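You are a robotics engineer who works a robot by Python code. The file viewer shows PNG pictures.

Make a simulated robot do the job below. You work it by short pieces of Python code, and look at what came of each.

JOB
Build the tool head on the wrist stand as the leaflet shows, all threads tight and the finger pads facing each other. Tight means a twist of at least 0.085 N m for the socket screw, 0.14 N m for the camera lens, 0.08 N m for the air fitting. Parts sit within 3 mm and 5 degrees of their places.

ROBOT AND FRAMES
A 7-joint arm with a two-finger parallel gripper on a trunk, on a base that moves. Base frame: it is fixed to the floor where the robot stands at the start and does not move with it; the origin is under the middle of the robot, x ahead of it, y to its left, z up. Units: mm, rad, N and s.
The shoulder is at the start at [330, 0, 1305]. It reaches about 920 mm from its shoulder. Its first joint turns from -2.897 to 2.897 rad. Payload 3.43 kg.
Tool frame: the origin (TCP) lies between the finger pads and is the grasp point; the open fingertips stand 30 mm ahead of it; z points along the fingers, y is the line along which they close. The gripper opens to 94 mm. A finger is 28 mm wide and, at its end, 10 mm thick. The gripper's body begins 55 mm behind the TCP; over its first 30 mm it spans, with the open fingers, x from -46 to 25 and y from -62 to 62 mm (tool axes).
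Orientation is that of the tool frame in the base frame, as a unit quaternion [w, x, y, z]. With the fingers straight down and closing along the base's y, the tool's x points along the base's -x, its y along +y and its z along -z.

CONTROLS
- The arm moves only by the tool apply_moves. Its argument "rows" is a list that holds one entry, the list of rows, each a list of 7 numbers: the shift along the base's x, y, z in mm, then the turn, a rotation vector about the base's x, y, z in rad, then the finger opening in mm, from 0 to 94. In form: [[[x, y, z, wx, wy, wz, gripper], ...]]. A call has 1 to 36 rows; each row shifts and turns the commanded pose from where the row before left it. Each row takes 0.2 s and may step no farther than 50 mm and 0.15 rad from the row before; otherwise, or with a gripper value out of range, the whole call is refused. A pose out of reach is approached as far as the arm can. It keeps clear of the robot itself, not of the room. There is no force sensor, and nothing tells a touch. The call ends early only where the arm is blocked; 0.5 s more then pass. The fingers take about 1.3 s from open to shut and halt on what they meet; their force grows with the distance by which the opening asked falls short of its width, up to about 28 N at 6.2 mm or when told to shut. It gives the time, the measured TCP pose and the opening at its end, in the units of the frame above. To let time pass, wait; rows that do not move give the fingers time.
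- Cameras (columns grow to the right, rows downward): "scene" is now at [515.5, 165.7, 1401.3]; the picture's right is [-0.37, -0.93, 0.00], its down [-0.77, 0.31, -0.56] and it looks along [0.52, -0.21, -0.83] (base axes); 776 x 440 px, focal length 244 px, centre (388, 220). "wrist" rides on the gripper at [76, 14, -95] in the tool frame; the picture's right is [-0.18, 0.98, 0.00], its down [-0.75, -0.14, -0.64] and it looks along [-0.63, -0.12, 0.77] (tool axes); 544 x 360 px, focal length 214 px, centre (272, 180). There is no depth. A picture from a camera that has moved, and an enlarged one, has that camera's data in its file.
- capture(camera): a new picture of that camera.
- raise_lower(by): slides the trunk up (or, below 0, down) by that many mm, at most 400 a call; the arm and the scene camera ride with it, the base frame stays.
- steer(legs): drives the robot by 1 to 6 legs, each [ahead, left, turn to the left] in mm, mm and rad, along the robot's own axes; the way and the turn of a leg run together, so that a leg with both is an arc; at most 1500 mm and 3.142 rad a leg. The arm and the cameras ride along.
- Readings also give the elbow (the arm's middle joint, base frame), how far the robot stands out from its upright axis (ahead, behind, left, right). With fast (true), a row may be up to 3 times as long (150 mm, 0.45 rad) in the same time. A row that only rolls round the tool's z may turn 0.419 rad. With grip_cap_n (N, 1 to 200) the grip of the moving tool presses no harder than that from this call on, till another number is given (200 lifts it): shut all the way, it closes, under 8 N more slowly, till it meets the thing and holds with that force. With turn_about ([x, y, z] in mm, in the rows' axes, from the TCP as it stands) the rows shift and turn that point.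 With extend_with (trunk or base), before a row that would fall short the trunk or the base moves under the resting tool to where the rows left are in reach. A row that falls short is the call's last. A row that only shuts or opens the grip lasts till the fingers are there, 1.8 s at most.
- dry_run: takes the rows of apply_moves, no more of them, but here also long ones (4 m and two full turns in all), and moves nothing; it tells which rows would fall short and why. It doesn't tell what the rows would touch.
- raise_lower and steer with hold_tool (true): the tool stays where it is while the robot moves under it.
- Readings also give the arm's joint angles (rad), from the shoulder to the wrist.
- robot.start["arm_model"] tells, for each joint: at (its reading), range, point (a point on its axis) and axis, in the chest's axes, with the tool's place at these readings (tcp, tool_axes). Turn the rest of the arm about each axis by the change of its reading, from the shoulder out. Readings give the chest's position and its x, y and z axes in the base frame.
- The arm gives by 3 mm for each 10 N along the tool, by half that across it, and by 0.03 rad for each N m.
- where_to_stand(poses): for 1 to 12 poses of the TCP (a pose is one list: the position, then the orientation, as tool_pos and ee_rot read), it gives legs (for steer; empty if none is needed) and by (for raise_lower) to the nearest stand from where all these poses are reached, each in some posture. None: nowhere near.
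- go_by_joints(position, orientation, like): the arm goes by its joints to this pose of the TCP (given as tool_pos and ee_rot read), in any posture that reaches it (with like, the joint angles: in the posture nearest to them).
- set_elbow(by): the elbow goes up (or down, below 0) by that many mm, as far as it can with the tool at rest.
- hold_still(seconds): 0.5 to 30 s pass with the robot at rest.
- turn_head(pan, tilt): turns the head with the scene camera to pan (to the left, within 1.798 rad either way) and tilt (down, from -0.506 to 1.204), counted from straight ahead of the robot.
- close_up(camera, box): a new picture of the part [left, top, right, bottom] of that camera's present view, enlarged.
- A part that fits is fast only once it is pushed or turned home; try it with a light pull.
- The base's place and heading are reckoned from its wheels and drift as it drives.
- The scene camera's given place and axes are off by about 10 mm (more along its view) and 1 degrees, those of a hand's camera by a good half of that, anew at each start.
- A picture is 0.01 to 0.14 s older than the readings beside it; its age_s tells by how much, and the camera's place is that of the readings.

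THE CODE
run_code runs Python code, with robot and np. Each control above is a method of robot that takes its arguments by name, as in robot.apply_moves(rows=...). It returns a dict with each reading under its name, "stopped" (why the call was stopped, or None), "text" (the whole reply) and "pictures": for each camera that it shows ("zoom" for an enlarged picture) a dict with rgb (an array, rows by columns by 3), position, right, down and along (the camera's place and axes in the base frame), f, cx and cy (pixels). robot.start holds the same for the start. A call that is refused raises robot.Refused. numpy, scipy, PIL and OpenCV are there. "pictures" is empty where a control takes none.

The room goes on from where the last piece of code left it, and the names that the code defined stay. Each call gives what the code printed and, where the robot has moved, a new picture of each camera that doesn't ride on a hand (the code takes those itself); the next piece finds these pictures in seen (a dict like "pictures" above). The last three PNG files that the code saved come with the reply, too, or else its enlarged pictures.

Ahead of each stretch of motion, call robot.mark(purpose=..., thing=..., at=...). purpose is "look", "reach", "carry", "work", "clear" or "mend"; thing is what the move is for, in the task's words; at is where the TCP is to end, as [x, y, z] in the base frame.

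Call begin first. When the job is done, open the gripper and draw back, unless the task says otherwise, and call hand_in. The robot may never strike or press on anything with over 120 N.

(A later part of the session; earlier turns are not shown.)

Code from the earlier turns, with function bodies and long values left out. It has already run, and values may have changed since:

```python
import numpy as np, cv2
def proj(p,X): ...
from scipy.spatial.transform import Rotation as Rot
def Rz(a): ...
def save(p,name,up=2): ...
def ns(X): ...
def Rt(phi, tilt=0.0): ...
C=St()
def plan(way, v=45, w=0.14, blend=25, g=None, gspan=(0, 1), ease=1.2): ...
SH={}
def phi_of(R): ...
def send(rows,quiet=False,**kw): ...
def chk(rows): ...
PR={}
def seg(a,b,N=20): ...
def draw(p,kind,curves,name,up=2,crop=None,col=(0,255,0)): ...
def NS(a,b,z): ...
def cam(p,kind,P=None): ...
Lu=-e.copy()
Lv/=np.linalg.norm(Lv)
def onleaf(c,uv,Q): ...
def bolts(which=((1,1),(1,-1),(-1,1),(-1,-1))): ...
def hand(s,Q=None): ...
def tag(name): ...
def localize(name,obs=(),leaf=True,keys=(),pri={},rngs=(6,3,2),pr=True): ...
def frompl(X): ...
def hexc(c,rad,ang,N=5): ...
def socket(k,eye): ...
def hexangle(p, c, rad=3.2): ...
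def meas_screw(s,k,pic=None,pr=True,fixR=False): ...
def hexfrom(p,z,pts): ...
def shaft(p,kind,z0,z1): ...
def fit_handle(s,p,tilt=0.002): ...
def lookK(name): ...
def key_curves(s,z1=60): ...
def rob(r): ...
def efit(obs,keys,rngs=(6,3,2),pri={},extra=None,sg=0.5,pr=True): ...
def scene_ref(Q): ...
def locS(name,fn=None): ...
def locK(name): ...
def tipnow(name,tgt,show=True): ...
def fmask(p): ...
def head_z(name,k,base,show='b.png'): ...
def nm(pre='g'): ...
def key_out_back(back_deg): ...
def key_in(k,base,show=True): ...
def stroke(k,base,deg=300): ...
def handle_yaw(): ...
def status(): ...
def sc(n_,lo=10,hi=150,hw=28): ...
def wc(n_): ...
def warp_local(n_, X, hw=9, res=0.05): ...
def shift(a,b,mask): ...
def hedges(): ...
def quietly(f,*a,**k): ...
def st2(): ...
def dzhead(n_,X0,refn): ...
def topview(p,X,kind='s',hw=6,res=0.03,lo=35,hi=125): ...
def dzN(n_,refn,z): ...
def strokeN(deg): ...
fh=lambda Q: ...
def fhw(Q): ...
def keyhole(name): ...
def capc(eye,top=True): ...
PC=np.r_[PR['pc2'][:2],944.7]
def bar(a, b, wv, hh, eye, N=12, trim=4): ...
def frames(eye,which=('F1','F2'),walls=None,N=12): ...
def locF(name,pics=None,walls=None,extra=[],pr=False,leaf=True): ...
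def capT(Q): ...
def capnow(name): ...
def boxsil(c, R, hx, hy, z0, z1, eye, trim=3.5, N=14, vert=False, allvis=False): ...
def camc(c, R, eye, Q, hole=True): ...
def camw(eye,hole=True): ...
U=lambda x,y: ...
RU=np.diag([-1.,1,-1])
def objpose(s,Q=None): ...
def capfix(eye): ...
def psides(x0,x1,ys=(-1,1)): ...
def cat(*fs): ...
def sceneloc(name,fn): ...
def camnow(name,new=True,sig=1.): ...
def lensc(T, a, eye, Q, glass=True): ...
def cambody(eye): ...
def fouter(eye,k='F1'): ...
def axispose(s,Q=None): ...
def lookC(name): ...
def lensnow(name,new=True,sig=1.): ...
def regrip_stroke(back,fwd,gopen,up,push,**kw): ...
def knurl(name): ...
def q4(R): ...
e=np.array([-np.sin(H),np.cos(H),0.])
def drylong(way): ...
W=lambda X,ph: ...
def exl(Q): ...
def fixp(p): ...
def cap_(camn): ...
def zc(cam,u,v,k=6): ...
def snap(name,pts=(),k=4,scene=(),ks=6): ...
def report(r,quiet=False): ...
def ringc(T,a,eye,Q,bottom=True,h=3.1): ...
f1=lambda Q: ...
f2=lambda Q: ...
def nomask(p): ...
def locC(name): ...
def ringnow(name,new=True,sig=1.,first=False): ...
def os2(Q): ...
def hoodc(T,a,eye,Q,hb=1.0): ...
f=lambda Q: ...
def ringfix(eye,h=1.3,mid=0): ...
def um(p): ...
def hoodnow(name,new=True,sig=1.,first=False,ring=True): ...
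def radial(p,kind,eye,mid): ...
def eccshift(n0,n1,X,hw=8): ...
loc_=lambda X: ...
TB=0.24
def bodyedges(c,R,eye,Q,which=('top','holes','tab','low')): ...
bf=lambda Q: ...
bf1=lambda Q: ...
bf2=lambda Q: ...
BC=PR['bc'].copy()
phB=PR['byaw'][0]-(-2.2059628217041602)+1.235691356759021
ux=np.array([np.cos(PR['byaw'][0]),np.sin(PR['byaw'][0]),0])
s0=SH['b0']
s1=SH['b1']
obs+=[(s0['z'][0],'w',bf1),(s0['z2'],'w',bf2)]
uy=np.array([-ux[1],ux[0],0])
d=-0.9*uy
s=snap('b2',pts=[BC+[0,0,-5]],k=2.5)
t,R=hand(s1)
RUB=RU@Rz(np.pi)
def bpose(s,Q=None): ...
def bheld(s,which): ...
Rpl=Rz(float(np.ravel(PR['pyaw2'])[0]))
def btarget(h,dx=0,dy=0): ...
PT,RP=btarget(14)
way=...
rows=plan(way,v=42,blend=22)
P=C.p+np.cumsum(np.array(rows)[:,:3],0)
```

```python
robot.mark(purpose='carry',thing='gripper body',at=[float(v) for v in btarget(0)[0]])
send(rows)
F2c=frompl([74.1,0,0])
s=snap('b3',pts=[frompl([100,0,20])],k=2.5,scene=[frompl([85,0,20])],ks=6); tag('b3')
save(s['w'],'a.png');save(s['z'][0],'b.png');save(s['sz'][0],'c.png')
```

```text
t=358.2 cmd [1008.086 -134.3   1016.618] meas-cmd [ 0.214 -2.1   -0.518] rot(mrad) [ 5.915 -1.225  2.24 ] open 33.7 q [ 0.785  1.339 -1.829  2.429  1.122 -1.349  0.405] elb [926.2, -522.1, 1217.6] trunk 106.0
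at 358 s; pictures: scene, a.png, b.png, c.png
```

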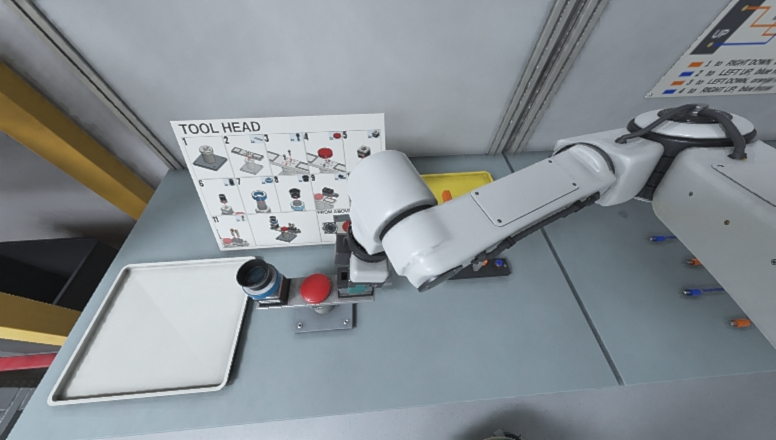

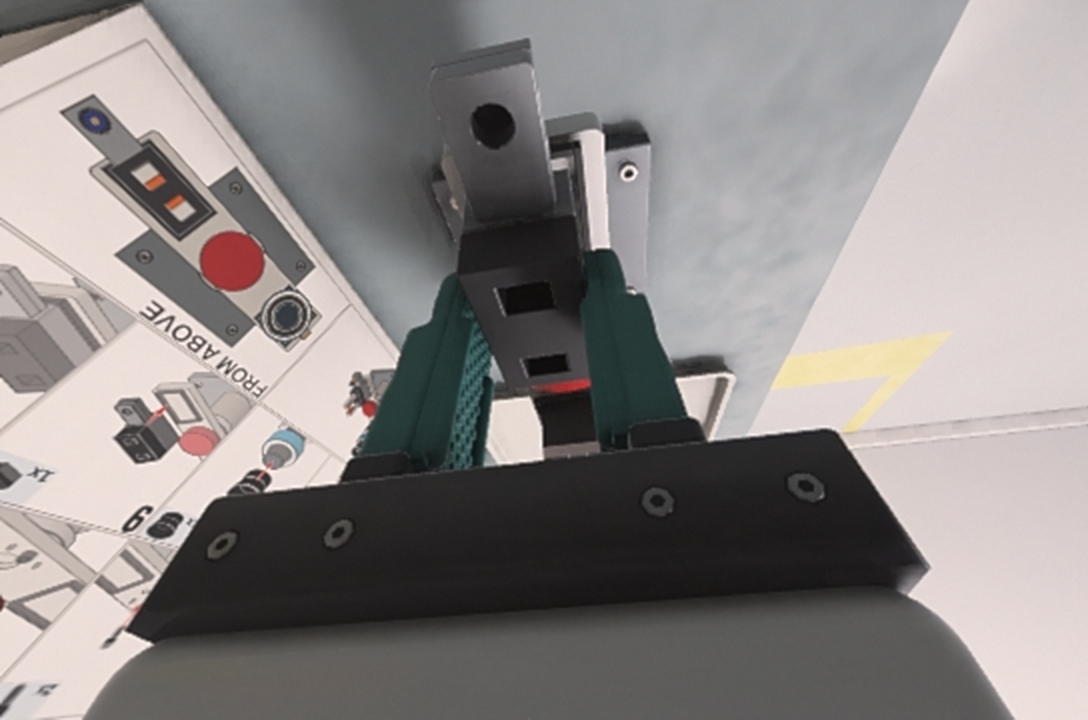

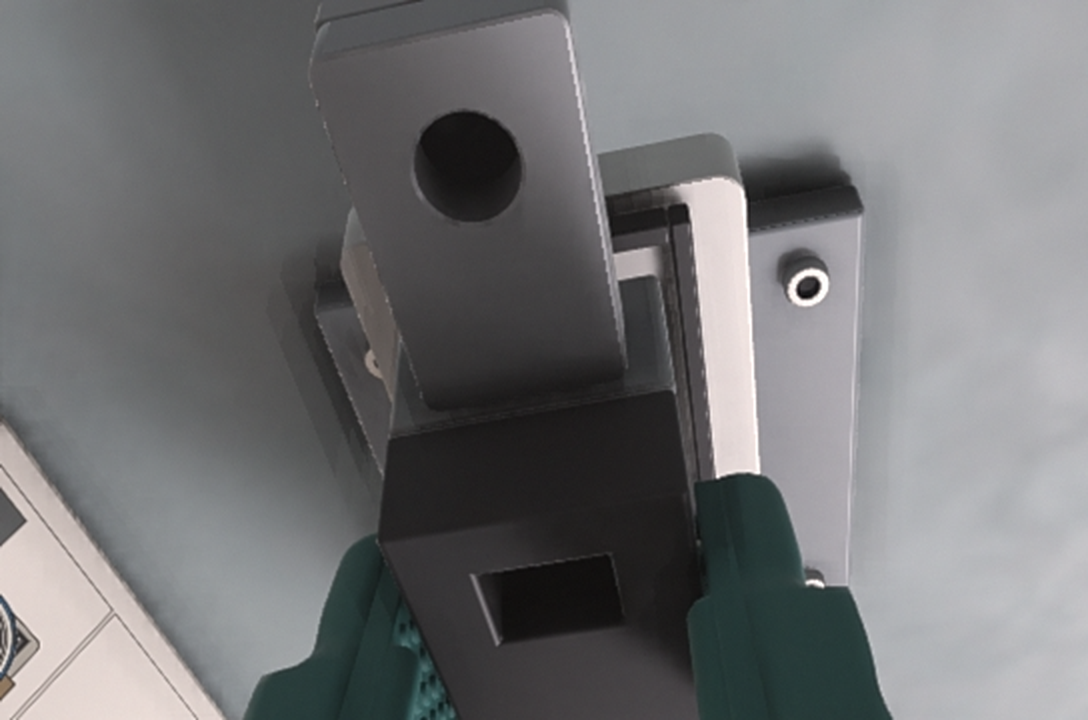

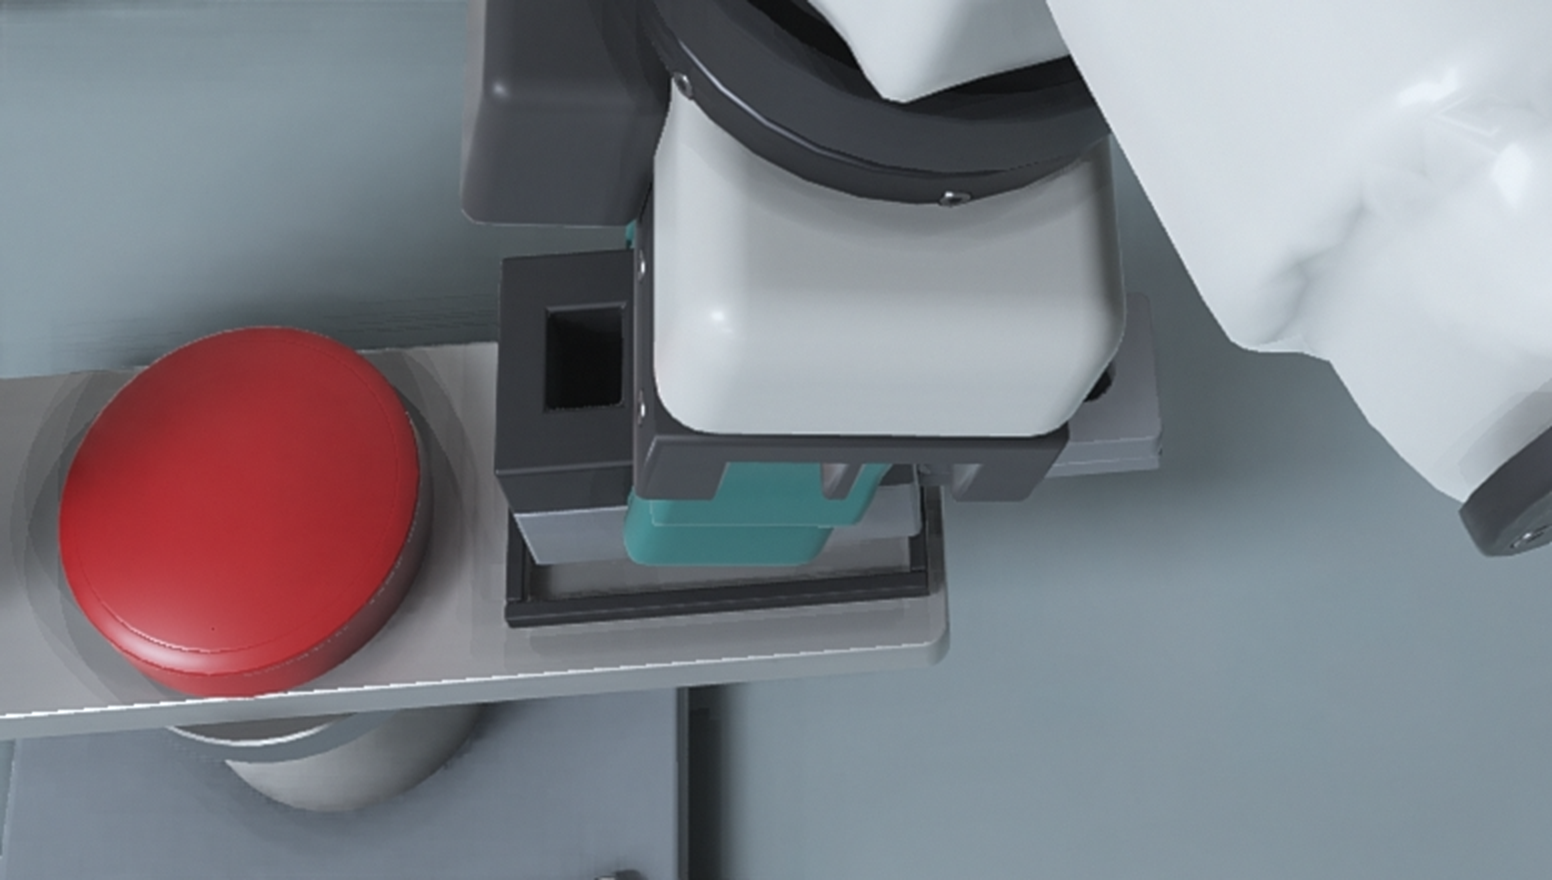

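```python
s['z2']=zc('wrist',*proj(cam(s['w'],'w'),bpose(s)[0]+Rpl@[45,0,-19]),2.5); s['z2']['shot']='d_b3'
s['z1']=zc('wrist',*proj(cam(s['w'],'w'),bpose(s)[0]+Rpl@[0,0,-5]),2.5); s['z1']['shot']='d_b3'
s['bolt']=zc('wrist',*proj(cam(s['w'],'w'),frompl([105,-22,0])),5); s['bolt']['shot']='d_b3'
localize('b3')
eye=cam(s['w'],'w')['position']
draw(s['bolt'],'w',cat(frames(eye,('F2',)),bolts(),psides(60,108))(PR),'a.png')
eS=cam(s['s'],'s')['position']
draw(s['sz'][0],'s',cat(frames(eS,('F2',)),capfix(eS),psides(20,108))(PR),'b.png')
```

```text
leaf pts 55 d [-0.242 -0.514 -0.067  0.085 -2.002 -0.961] hand [1008.715 -135.765 1015.753] hand-cmd [ 0.629 -1.465 -0.865] rot [ 4.541 -4.278  2.778]
at 358 s; pictures: a.png, b.png
```

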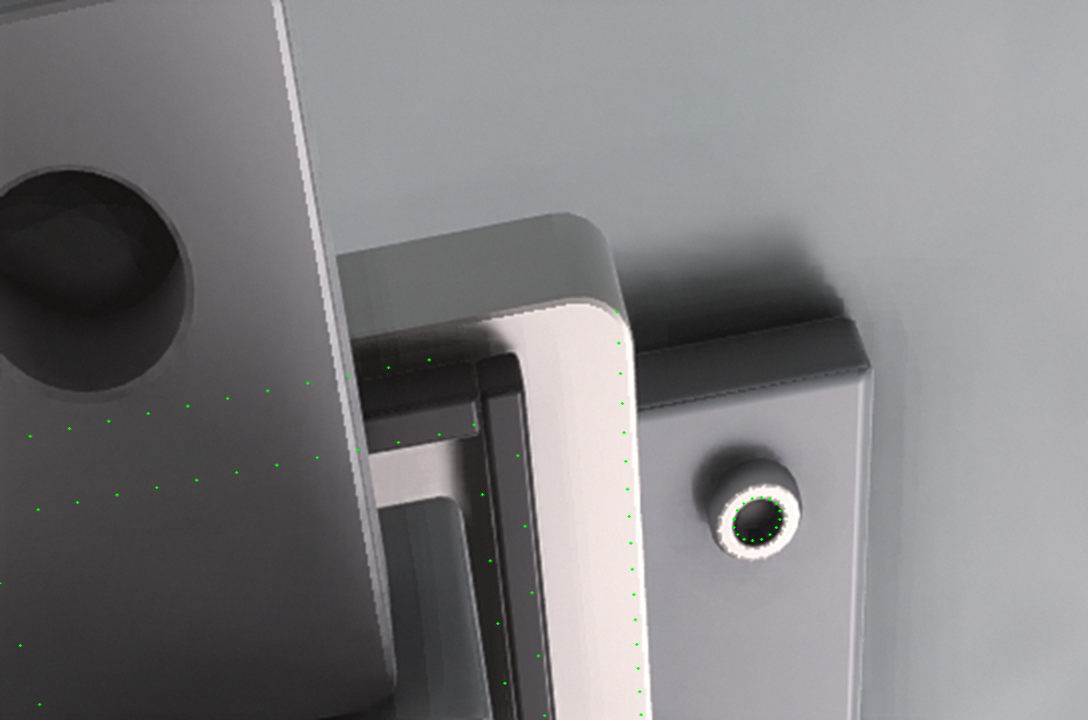

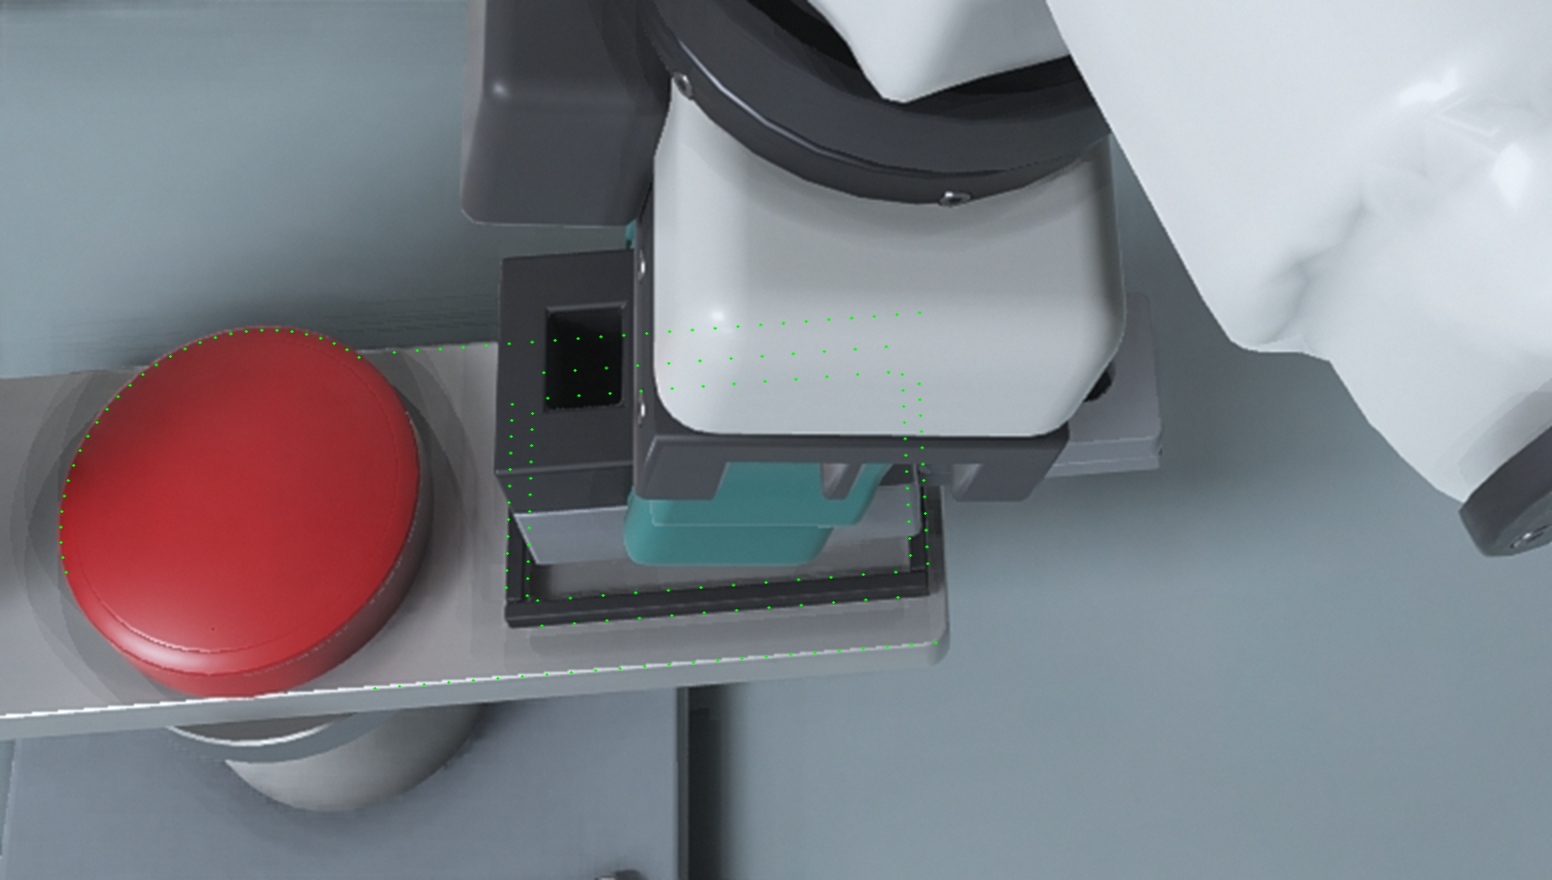

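```python
PR['bH']=np.array([41.]); PR['blow']=np.array([29.9,17.0])
def F2w(eye):
    def f(Q):
        Rp=Rz(Q['pyaw2']);ee=(eye-Q['pc2'])@Rp;x0,x1,y0,y1=Q['F2'];w=Q['Fw']
        L=bar(np.r_[x1,y0+2,0.],np.r_[x1,y0+13,0.],np.r_[-w,0,0.],Q['Fh'],ee,8,trim=2)+bar(np.r_[x1-32,y0,0.],np.r_[x1,y0,0.],np.r_[0,w,0.],Q['Fh'],ee,16,trim=3)
        return [c@Rp.T+Q['pc2'] for c in L]
    return f
def F2s(eye):
    def f(Q):
        Rp=Rz(Q['pyaw2']);ee=(eye-Q['pc2'])@Rp;x0,x1,y0,y1=Q['F2'];w=Q['Fw']
        L=bar(np.r_[x0,y0,0.],np.r_[x1,y0,0.],np.r_[0,w,0.],Q['Fh'],ee,24,trim=5)+bar(np.r_[x0,y0,0.],np.r_[x0,y0+15,0.],np.r_[w,0,0.],Q['Fh'],ee,6,trim=3)[:]+bar(np.r_[x1,y0,0.],np.r_[x1,y0+11,0.],np.r_[-w,0,0.],Q['Fh'],ee,5,trim=2)
        return [c@Rp.T+Q['pc2'] for c in L]
    return f
def bsegs(s,segs):
    def f(Q):
        c,R=bpose(s,Q);return [x@R.T+c for x in segs(Q)]
    return f
def bwlow(Q):
    hx,hy=Q['blow'];h=Q['bH'][0]
    return [seg([hx,-hy+1.5,-h],[hx,-hy+4.5,-h],5),seg([hx,-hy,-h+2],[hx,-hy,-22],10)]
def bsc(Q):
    hx,hy=Q['bd'];lx,ly=Q['blow'];h=Q['bH'][0];x0,a,b=Q['bh'];x1,ty,tz,xh,rh=Q['btab']
    return [seg([-hx,-hy+3,0],[-hx,hy-3,0],14),seg([-hx+2,hy,0],[-hx+16,hy,0],8),seg([-lx+2,-ly,-h],[-lx+12,-ly,-h],8),seg([lx-12,-ly,-h],[lx-2,-ly,-h],8),seg([-lx,-ly,-h+2],[-lx,-ly,-22],8),seg([-x0-a,-b+1.5,0],[-x0-a,b-1.5,0],8),seg([x1,-ty+3,tz],[x1,ty-3,tz],10)]
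kk=sceneloc('b3',cat(F2s(eS),capfix(eS),psides(20,100,(-1,))))
PR['d_b3']=np.zeros(6)
localize('b3',[(s['bolt'],'w',cat(F2w(eye),bolts(((1,-1),(-1,-1),(1,1),(-1,1))),psides(80,104,(-1,))))],rngs=(9,5,3,2))
efit([(s['z1'],'w',bheld(s,('top','holes'))),(s['z2'],'w',bheld(s,('tab',)))],['op','or'],rngs=(6,3,2))
c,R=bpose(s);print('body top (plate)',Rpl.T@(c-PC),'rot',Rot.from_matrix(Rpl.T@R).as_rotvec()*1000,'bottom',Rpl.T@(c+R@[0,0,-41]-PC))
draw(s['bolt'],'w',cat(F2w(eye),bolts(),psides(80,104,(-1,)),bsegs(s,bwlow),bheld(s,('tab',)))(PR),'a.png')
draw(s['sz'][0],'s',cat(F2s(eS),capfix(eS),bsegs(s,bsc))(PR),'b.png')
```

```text
med|res| px [0.31] n [74]
   d_b3 [ 0.685 -1.268 -0.585  1.372 -2.163  2.206] +- [0.112 0.132 0.206 0.567 0.687 0.348]
leaf pts 55 d [ 0.685 -1.268 -0.585  1.372 -2.164  2.206] hand [1009.372 -136.292 1015.357] hand-cmd [ 1.286 -1.992 -1.261] rot [ 5.832 -4.435  5.943]
med|res| px [0.19, 0.38] n [83, 46]
   op [-7.189 -0.315 18.587] +- [0.027 0.028 0.059]
   or [-0.004  0.249  0.001] +- [0.003 0.001 0.001]
body top (plate) [75.352  1.901 54.504] rot [1.26  7.878 6.016] bottom [75.026  1.953 13.507]
at 358 s; pictures: a.png, b.png
```

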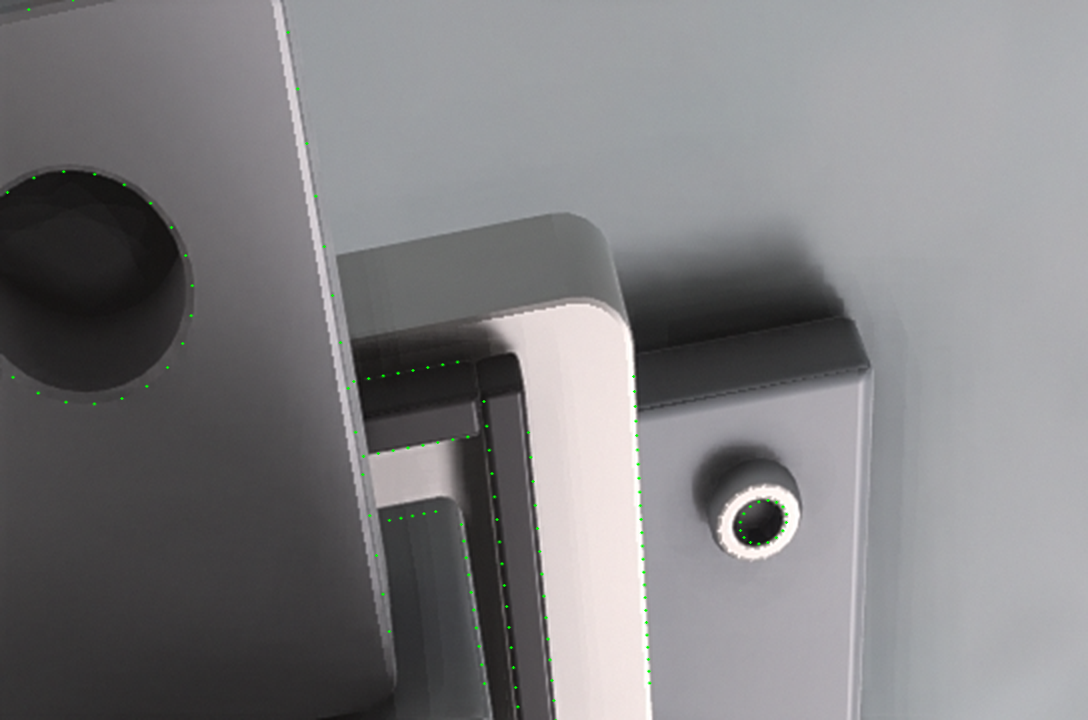

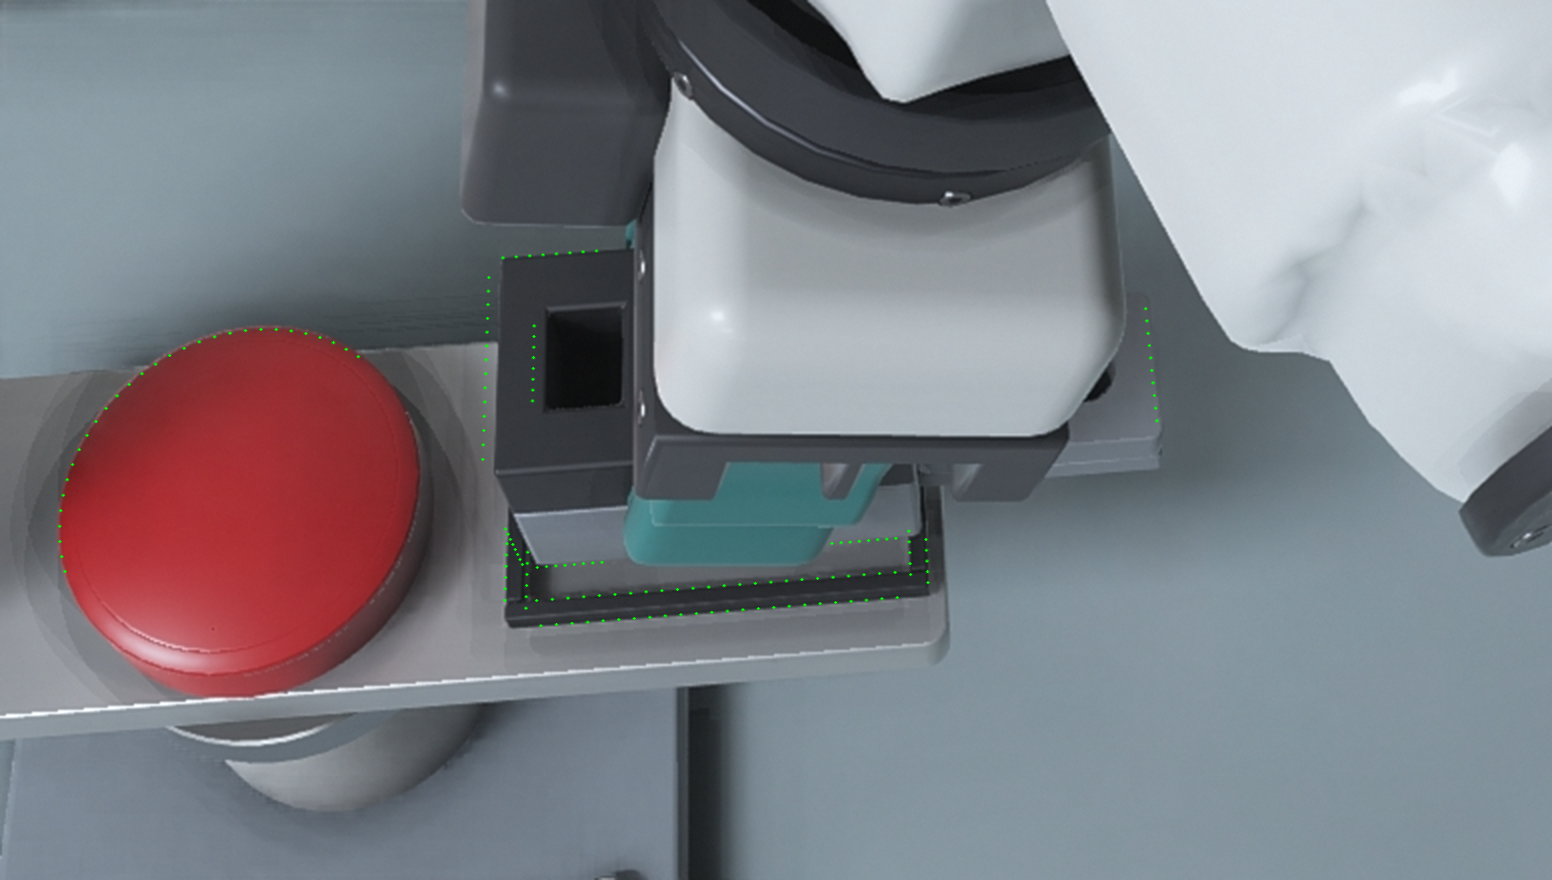

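```python
s=SH['b3']
# scene-only body pose as a start
PR['sb']=c+Rpl@[1.7,0,0]; 
def bsS(Q): return [x@R.T+Q['sb'] for x in bsc(Q)]
efit([(s['sz'][0],'s',bsS)],['sb'],rngs=(5,3,2))
print('scene-only top',Rpl.T@(PR['sb']-PC))
PR['d_b3'][:3]+=Rpl@[1.0,0,0]
def leafex(name):
    L=SH[name]['LM']
    def ex(Q):
        r=[np.zeros(0)]
        for a,ka,b,kb,m in L:
            D=onleaf(cam(a,ka,Q),m[:,:2],Q)-onleaf(cam(b,kb,Q),m[:,2:],Q);r.append(np.r_[D@Lu,D@Lv]/0.5)
        return np.concatenate(r)
    return ex
PR['bH'][:]=42
obs=[(s['bolt'],'w',cat(F2w(eye),psides(80,104,(-1,)),bsegs(s,bwlow))),(s['z1'],'w',bheld(s,('top','holes'))),(s['z2'],'w',bheld(s,('tab',))),
     (s['sz'][0],'s',cat(F2s(eS),capfix(eS),psides(20,100,(-1,)),bsegs(s,bsc))),
     (s1['z'][0],'w',bf1),(s1['z2'],'w',bf2),(s0['z'][0],'w',bf1),(s0['z2'],'w',bf2)]
pri={'d_b3':(np.zeros(6),np.array([1,1,1,2,2,2])),'d_b1':(np.zeros(6),np.array([1,1,1,2,2,2])),'d_b0':(np.zeros(6),np.array([1.5,1.5,1.5,3,3,3])),kk:(np.zeros(6),np.array([.3,.3,.3,1,1,1])),'bd':(np.array([30,17.]),np.array([1,.4])),'blow':(np.array([30,17.]),np.array([1,.4]))}
efit(obs,['d_b3','d_b1','d_b0',kk,'op','or','bc','byaw','bh','btab','bd','blow','bH'],rngs=(10,5,3,2),pri=pri,extra=leafex('b3'),sg=0.7)
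c,R=bpose(s);print('body top (plate)',Rpl.T@(c-PC),'rot',Rot.from_matrix(Rpl.T@R).as_rotvec()*1000,'bottom',Rpl.T@(c+R@[0,0,-PR['bH'][0]]-PC))
draw(s['bolt'],'w',cat(F2w(eye),bolts(),psides(80,104,(-1,)),bsegs(s,bwlow),bheld(s,('tab',)))(PR),'a.png')
draw(s['sz'][0],'s',cat(F2s(eS),capfix(eS),bsegs(s,bsc))(PR),'b.png')
```

```text
med|res| px [0.32] n [62]
   sb [1014.578 -126.732  994.76 ] +- [0.16  0.035 0.399]
scene-only top [76.359  3.759 50.059]
med|res| px [0.28, 0.32, 0.38, 0.28, 0.37, 0.18, 0.43, 0.15] n [79, 98, 56, 184, 118, 62, 123, 60]
   d_b3 [ 0.487 -0.967 -0.931  0.816 -3.54   1.605] +- [0.098 0.139 0.196 0.91  0.616 0.371]
   d_b1 [-0.269 -0.208  0.131  1.195 -1.044 -0.01 ] +- [0.839 0.838 0.837 1.615 1.683 1.713]
   d_b0 [ 0.631  0.462 -0.29   2.717 -1.964  0.002] +- [0.868 0.863 0.855 2.224 2.304 1.895]
   ds_b3 [ 0.198 -0.036 -0.283 -0.697  0.231  1.487] +- [0.246 0.254 0.229 0.537 0.517 0.676]
   op [-5.792 -0.264 16.552] +- [0.067 0.035 0.107]
   or [-0.008  0.258  0.006] +- [0.003 0.002 0.001]
   bc [1245.487 -364.162  903.795] +- [0.854 0.854 0.855]
   byaw [-2.218] +- [0.002]
   bh [17.038  5.63   7.456] +- [0.037 0.03  0.026]
   btab [ 67.744  11.979 -20.33   56.001   5.176] +- [0.09  0.036 0.262 0.111 0.022]
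   bd [29.564 16.745] +- [0.056 0.032]
   blow [29.767 16.872] +- [0.081 0.077]
   bH [41.069] +- [0.184]
body top (plate) [77.01   1.77  55.779] rot [-1.916 -1.669  1.771] bottom [77.076  1.693 14.713]
at 358 s; pictures: a.png, b.png
```

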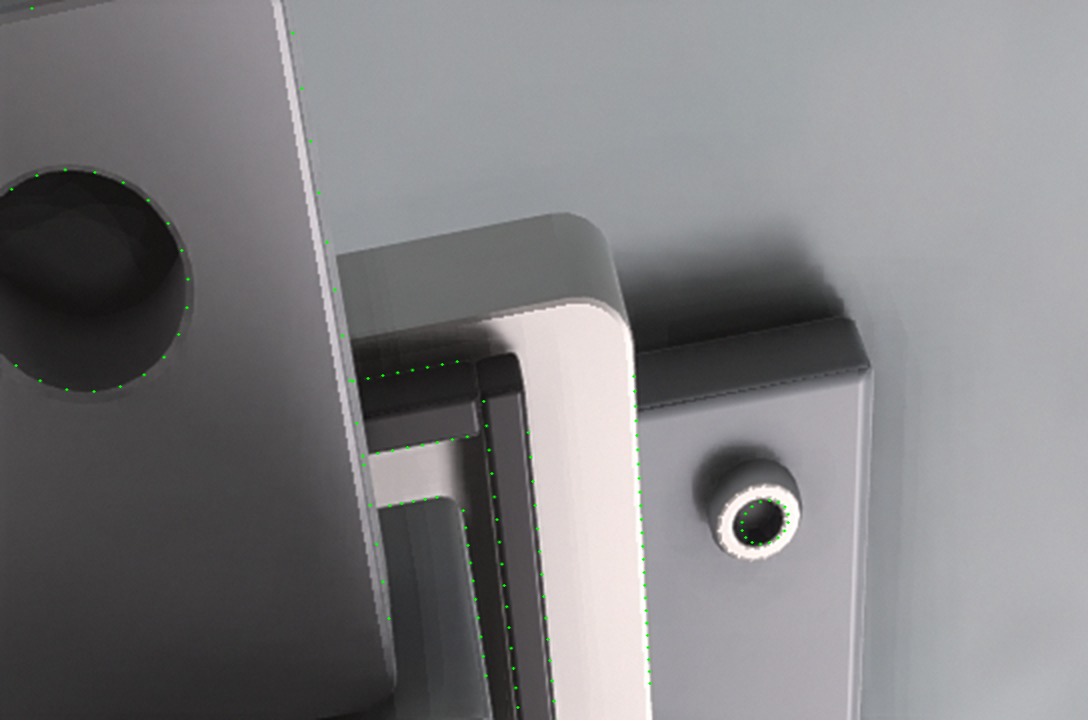

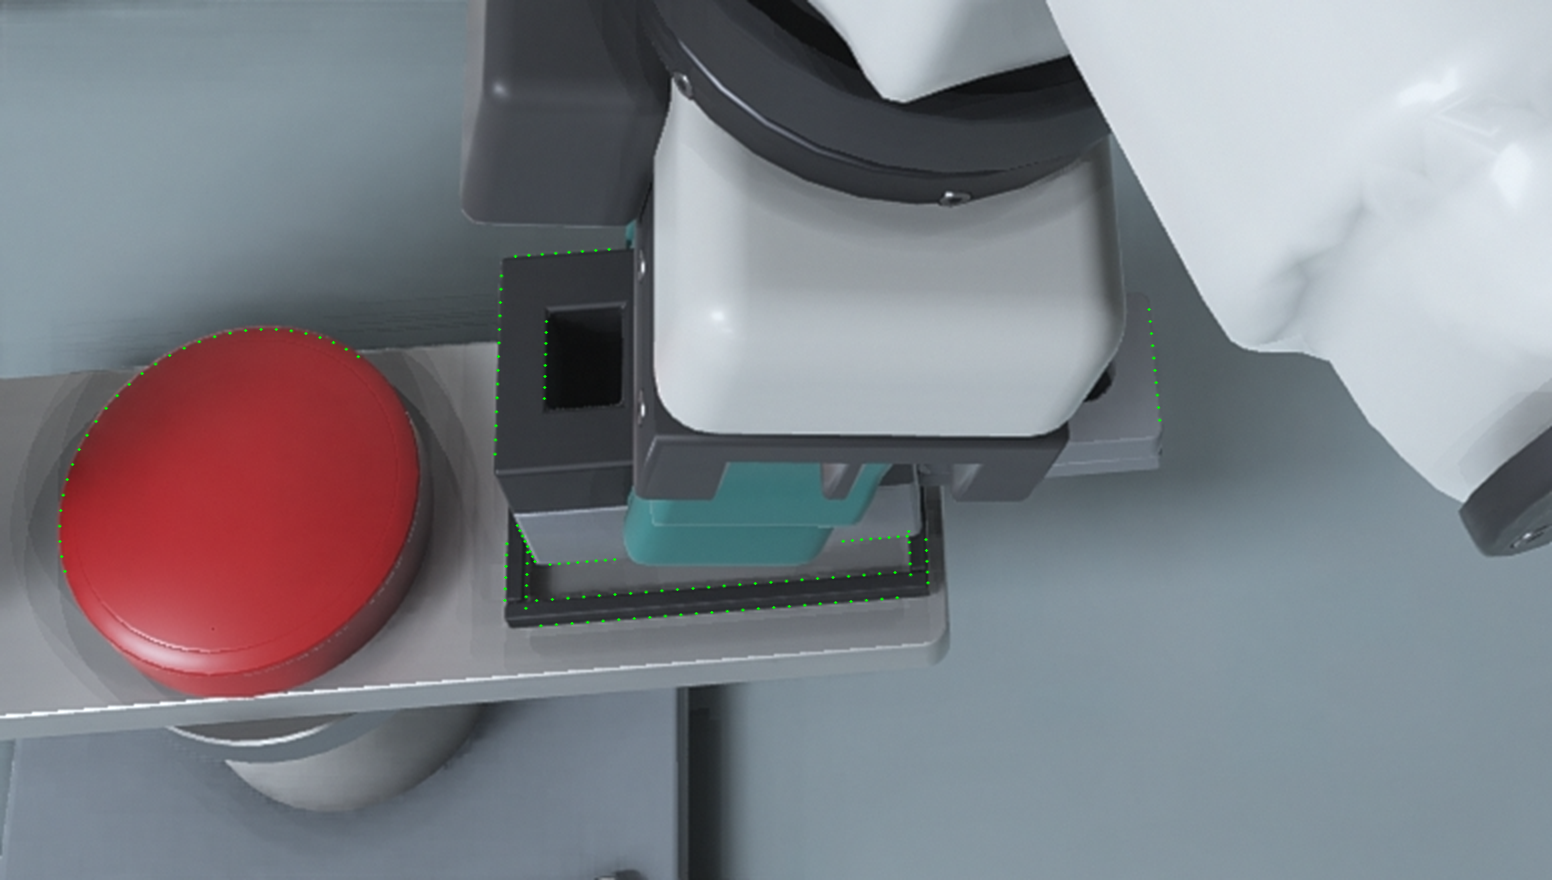

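```python
def bmeas(name,pr=False,sceneonly=False):
    s=snap(name,pts=[],scene=[frompl([85,0,20])],ks=6); tag(name); dk='d_'+name
    cw=cam(s['w'],'w')
    for key,P,k in (('z2',bpose(s)[0]+Rpl@[45,0,-19],2.5),('z1',bpose(s)[0]+Rpl@[0,0,-5],2.5),('bolt',frompl([105,-22,0]),5)):
        s[key]=zc('wrist',*proj(cw,P),k); s[key]['shot']=dk
    return bfit(name,pr)
def bfit(name,pr=False,low=True):
    s=SH[name];dk='d_'+name;PR[dk]=np.zeros(6)
    eye=cam(s['w'],'w')['position'];eS=cam(s['s'],'s')['position']
    localize(name,pr=False)
    kk=sceneloc(name,cat(F2s(eS),capfix(eS),psides(20,100,(-1,))))
    pri={dk:(np.zeros(6),np.array([1,1,1,2,2,2])),kk:(np.zeros(6),np.array([.3,.3,.3,1,1,1])),'op':(PR['op'].copy(),np.ones(3)*.3),'or':(PR['or'].copy(),np.ones(3)*.004)}
    efit([(s['bolt'],'w',cat(F2w(eye),psides(80,104,(-1,)),bolts(((1,-1),(-1,-1),(1,1),(-1,1)))))],[dk],rngs=(10,5),pri={dk:pri[dk]},extra=leafex(name),sg=.7,pr=False)
    obs=[(s['bolt'],'w',cat(F2w(eye),psides(80,104,(-1,)),*([bsegs(s,bwlow)] if low else []))),(s['z1'],'w',bheld(s,('top','holes'))),(s['z2'],'w',bheld(s,('tab',))),(s['sz'][0],'s',cat(F2s(eS),capfix(eS),psides(20,100,(-1,)),bsegs(s,bsc if low else (lambda Q:[bsc(Q)[i] for i in (0,1,5,6)]))))]
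    efit(obs,[dk,kk,'op','or'],rngs=(4,3,2),pri=pri,extra=leafex(name),sg=.7,pr=pr)
    c,R=bpose(s);t,Rh=hand(s)
    print('body top (plate)',Rpl.T@(c-PC),'rot',Rot.from_matrix(Rpl.T@R).as_rotvec()*1000,'bottom',Rpl.T@(c+R@[0,0,-PR['bH'][0]]-PC),'hand-cmd',t-s['cp'],'op',PR['op'],'or',PR['or'])
    draw(s['bolt'],'w',cat(F2w(eye),psides(80,104,(-1,)),bsegs(s,bwlow),bheld(s,('tab',)))(PR),'a.png')
    draw(s['sz'][0],'s',cat(F2s(eS),capfix(eS),bsegs(s,bsc))(PR),'b.png')
    return s
d=Rpl@np.array([-2.95,-1.7,0])
send([list(d*.7+[0,0,-3.5])+[0,0,0,0],list(d*.3+[0,0,-4.0])+[0,0,0,0]])
s=bmeas('b4')
```

```text
t=359.1 cmd [1007.323 -130.982 1009.118] meas-cmd [ 0.777 -1.518  0.082] rot(mrad) [ 3.138 -0.811  2.184] open 33.7 q [ 0.778  1.325 -1.848  2.421  1.1   -1.346  0.407] elb [927.3, -523.3, 1212.4] trunk 106.0 
leaf pts 38 d [-0.343 -0.797 -0.282 -0.266 -0.293 -1.264] hand [1008.334 -133.413 1008.384] hand-cmd [ 1.011 -2.432 -0.734] rot [ 4.348 -3.341  4.028]
body top (plate) [74.776  0.538 48.226] rot [-2.432 -1.76   4.814] bottom [74.849  0.44   7.157] hand-cmd [ 1.499 -2.573 -1.665] op [-5.801 -0.243 16.531] or [-0.01   0.257  0.003]
at 359 s; pictures: scene, a.png, b.png
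```

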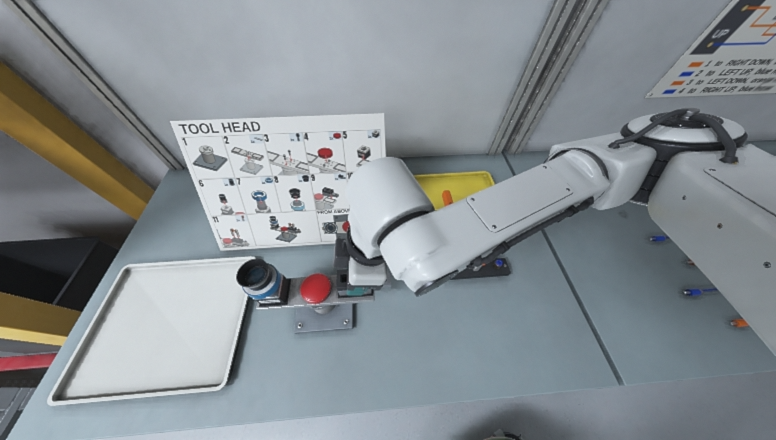

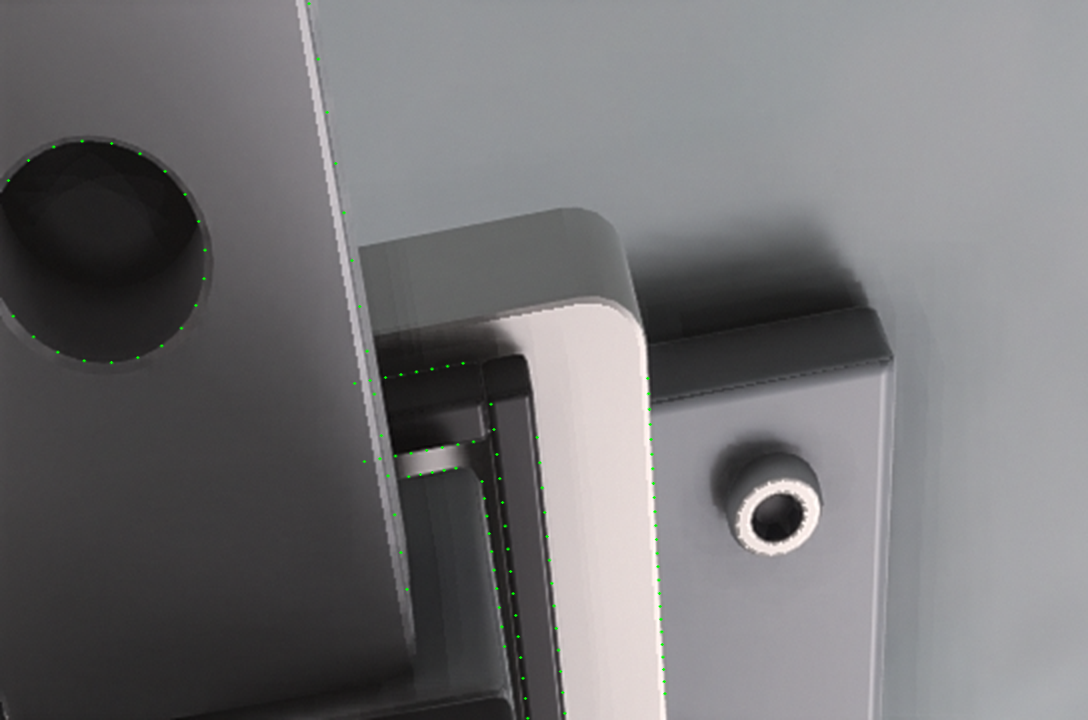

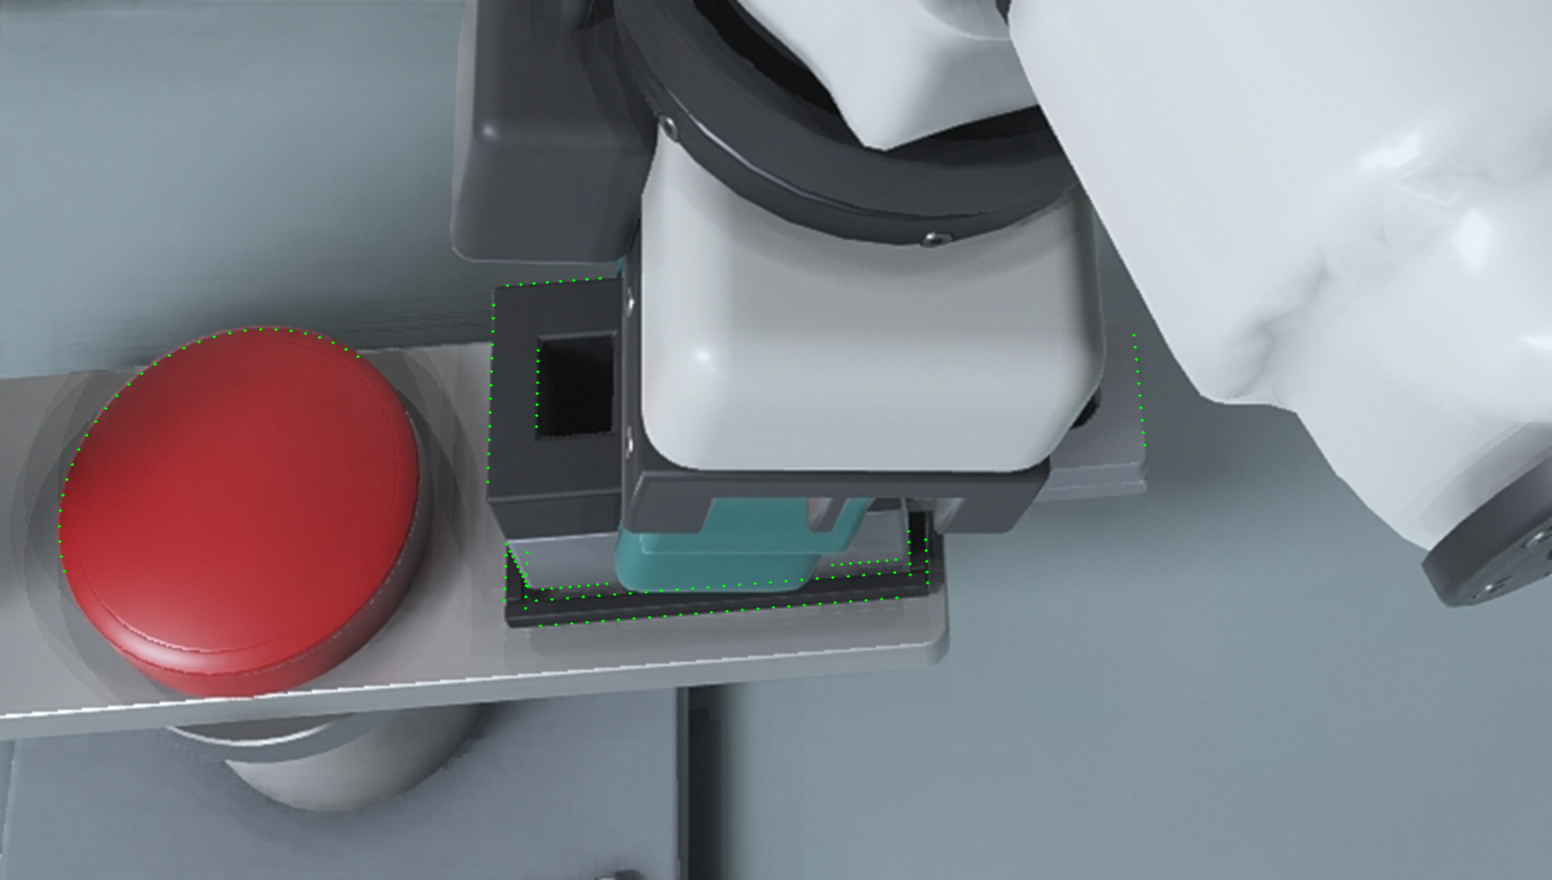

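```python
d=Rpl@np.array([-0.8,-0.5,0])
send([list(d+[0,0,-0.8])+[0,0,0,0],[0,0,-1.5,0,0,0,0],[0,0,-2.5,0,0,0,0],[0,0,-3.2,0,0,0,0]])
s=bmeas('b5')
```

```text
t=360.1 cmd [1007.079 -130.07  1001.118] meas-cmd [ 0.921 -3.03   0.582] rot(mrad) [ 2.99  -0.609  1.001] open 34.0 q [ 0.777  1.314 -1.862  2.41   1.086 -1.342  0.403] elb [928.4, -516.8, 1208.2] trunk 106.0 
leaf pts 46 d [-1.482 -0.761 -1.22   0.994  0.211  0.217] hand [1008.229 -132.256 1001.946] hand-cmd [ 1.15  -2.185  0.828] rot [ 2.909 -1.528  2.168]
body top (plate) [74.012  0.347 41.79 ] rot [-5.008 -3.425  5.586] bottom [74.153  0.142  0.724] hand-cmd [ 1.78  -2.703 -0.042] op [-5.819 -0.273 16.581] or [-0.01   0.257  0.003]
at 360 s; pictures: scene, a.png, b.png
```

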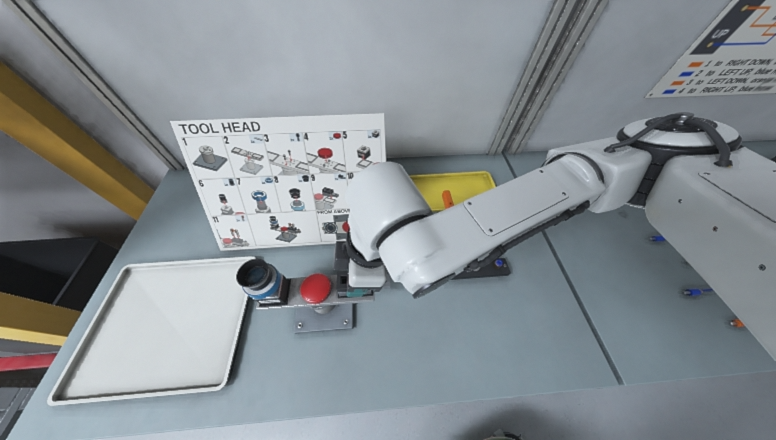

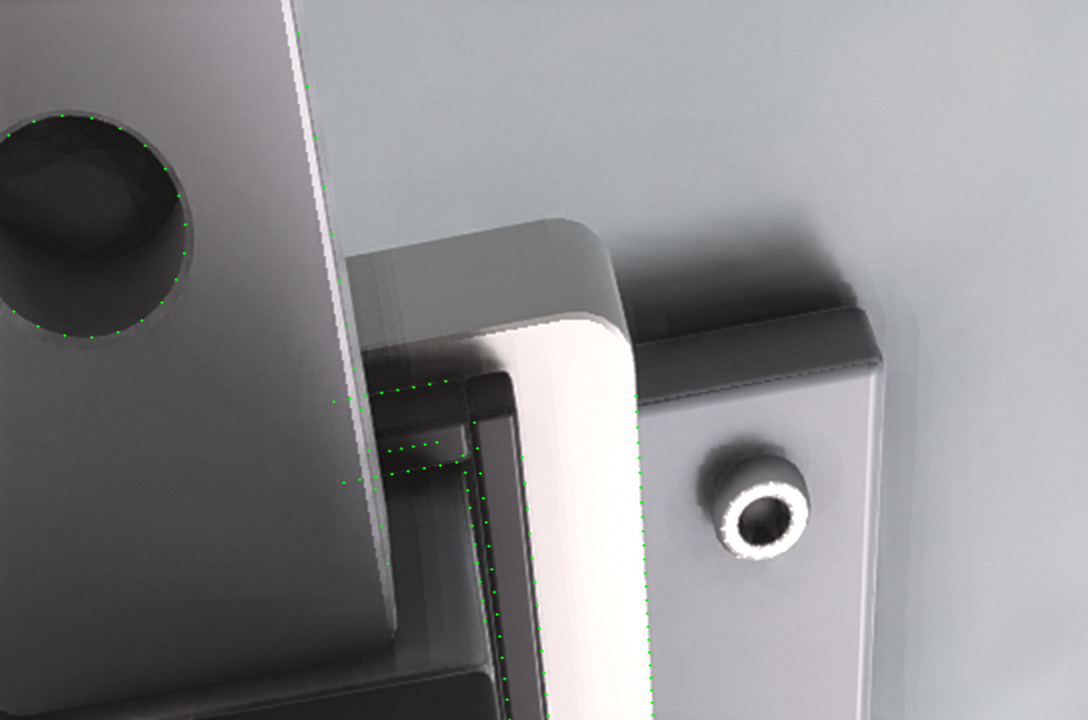

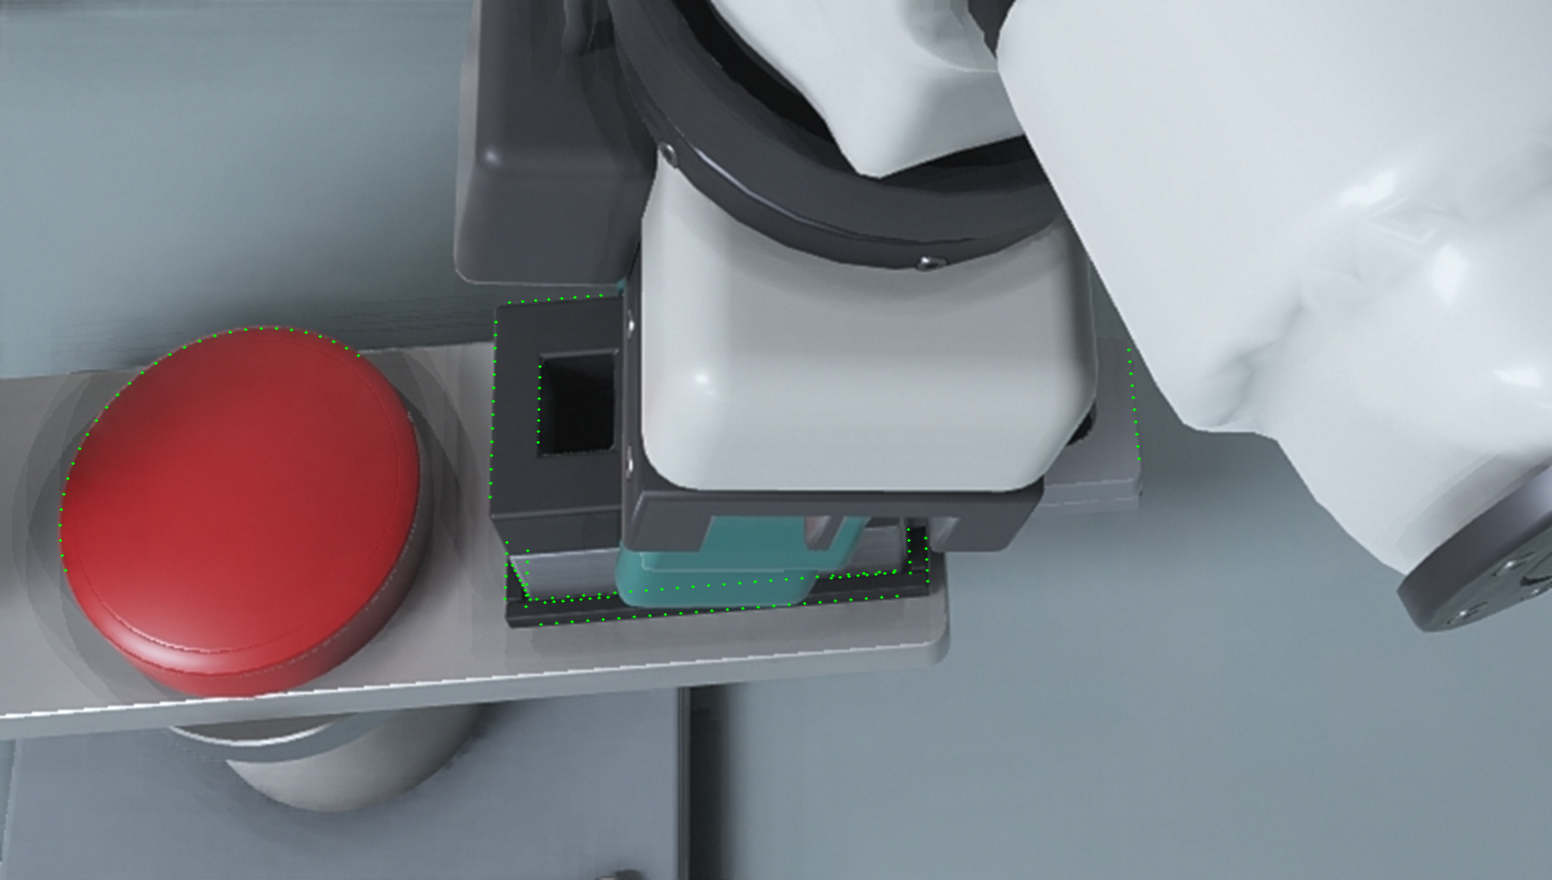

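```python
robot.mark(purpose='work',thing='gripper body',at=[float(v) for v in C.p+[0,0,-7]])
d=Rpl@np.array([-0.8,0,-7.0])
send([list(d/3)+[0,0,0,0]]*3)
s=bmeas('b6'); s=bfit('b6',low=False); s5=bfit('b5',low=False); 
draw(SH['b6']['sz'][0],'s',[np.zeros((1,3))],'b.png');save(SH['b6']['bolt'],'a.png')
```

```text
t=360.8 cmd [1007.313 -129.305  994.118] meas-cmd [ 0.687 -3.895  7.582] rot(mrad) [ 2.99  -0.609  1.001] open 33.7 q [ 0.775  1.312 -1.862  2.409  1.086 -1.342  0.403] elb [927.7, -519.5, 1205.0] trunk 106.0 
leaf pts 45 d [-1.447 -0.701 -1.169  0.02   0.915  0.262] hand [1008.121 -132.29  1001.869] hand-cmd [ 0.807 -2.985  7.751] rot [ 1.753 -0.964  2.137]
body top (plate) [74.128  0.208 41.778] rot [-4.581 -4.891  5.141] bottom [74.33  0.02  0.71] hand-cmd [ 1.373 -3.553  6.971] op [-5.851 -0.28  16.6  ] or [-0.01   0.257  0.003]
leaf pts 45 d [-1.447 -0.701 -1.169  0.02   0.915  0.262] hand [1008.121 -132.29  1001.869] hand-cmd [ 0.807 -2.985  7.751] rot [ 1.753 -0.964  2.137]
body top (plate) [74.07   0.173 41.613] rot [-5.45  -4.629  5.95 ] bottom [74.262 -0.05   0.545] hand-cmd [ 1.344 -3.491  6.821] op [-5.851 -0.281 16.617] or [-0.011  0.257  0.002]
leaf pts 46 d [-1.482 -0.761 -1.22   0.994  0.211  0.217] hand [1008.229 -132.256 1001.946] hand-cmd [ 1.15  -2.185  0.828] rot [ 2.909 -1.528  2.168]
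body top (plate) [73.939  0.315 41.62 ] rot [-5.253 -3.286  6.227] bottom [74.075  0.099  0.554] hand-cmd [ 1.754 -2.631 -0.188] op [-5.822 -0.277 16.608] or [-0.011  0.257  0.002]
at 361 s; pictures: scene, b.png, a.png
```

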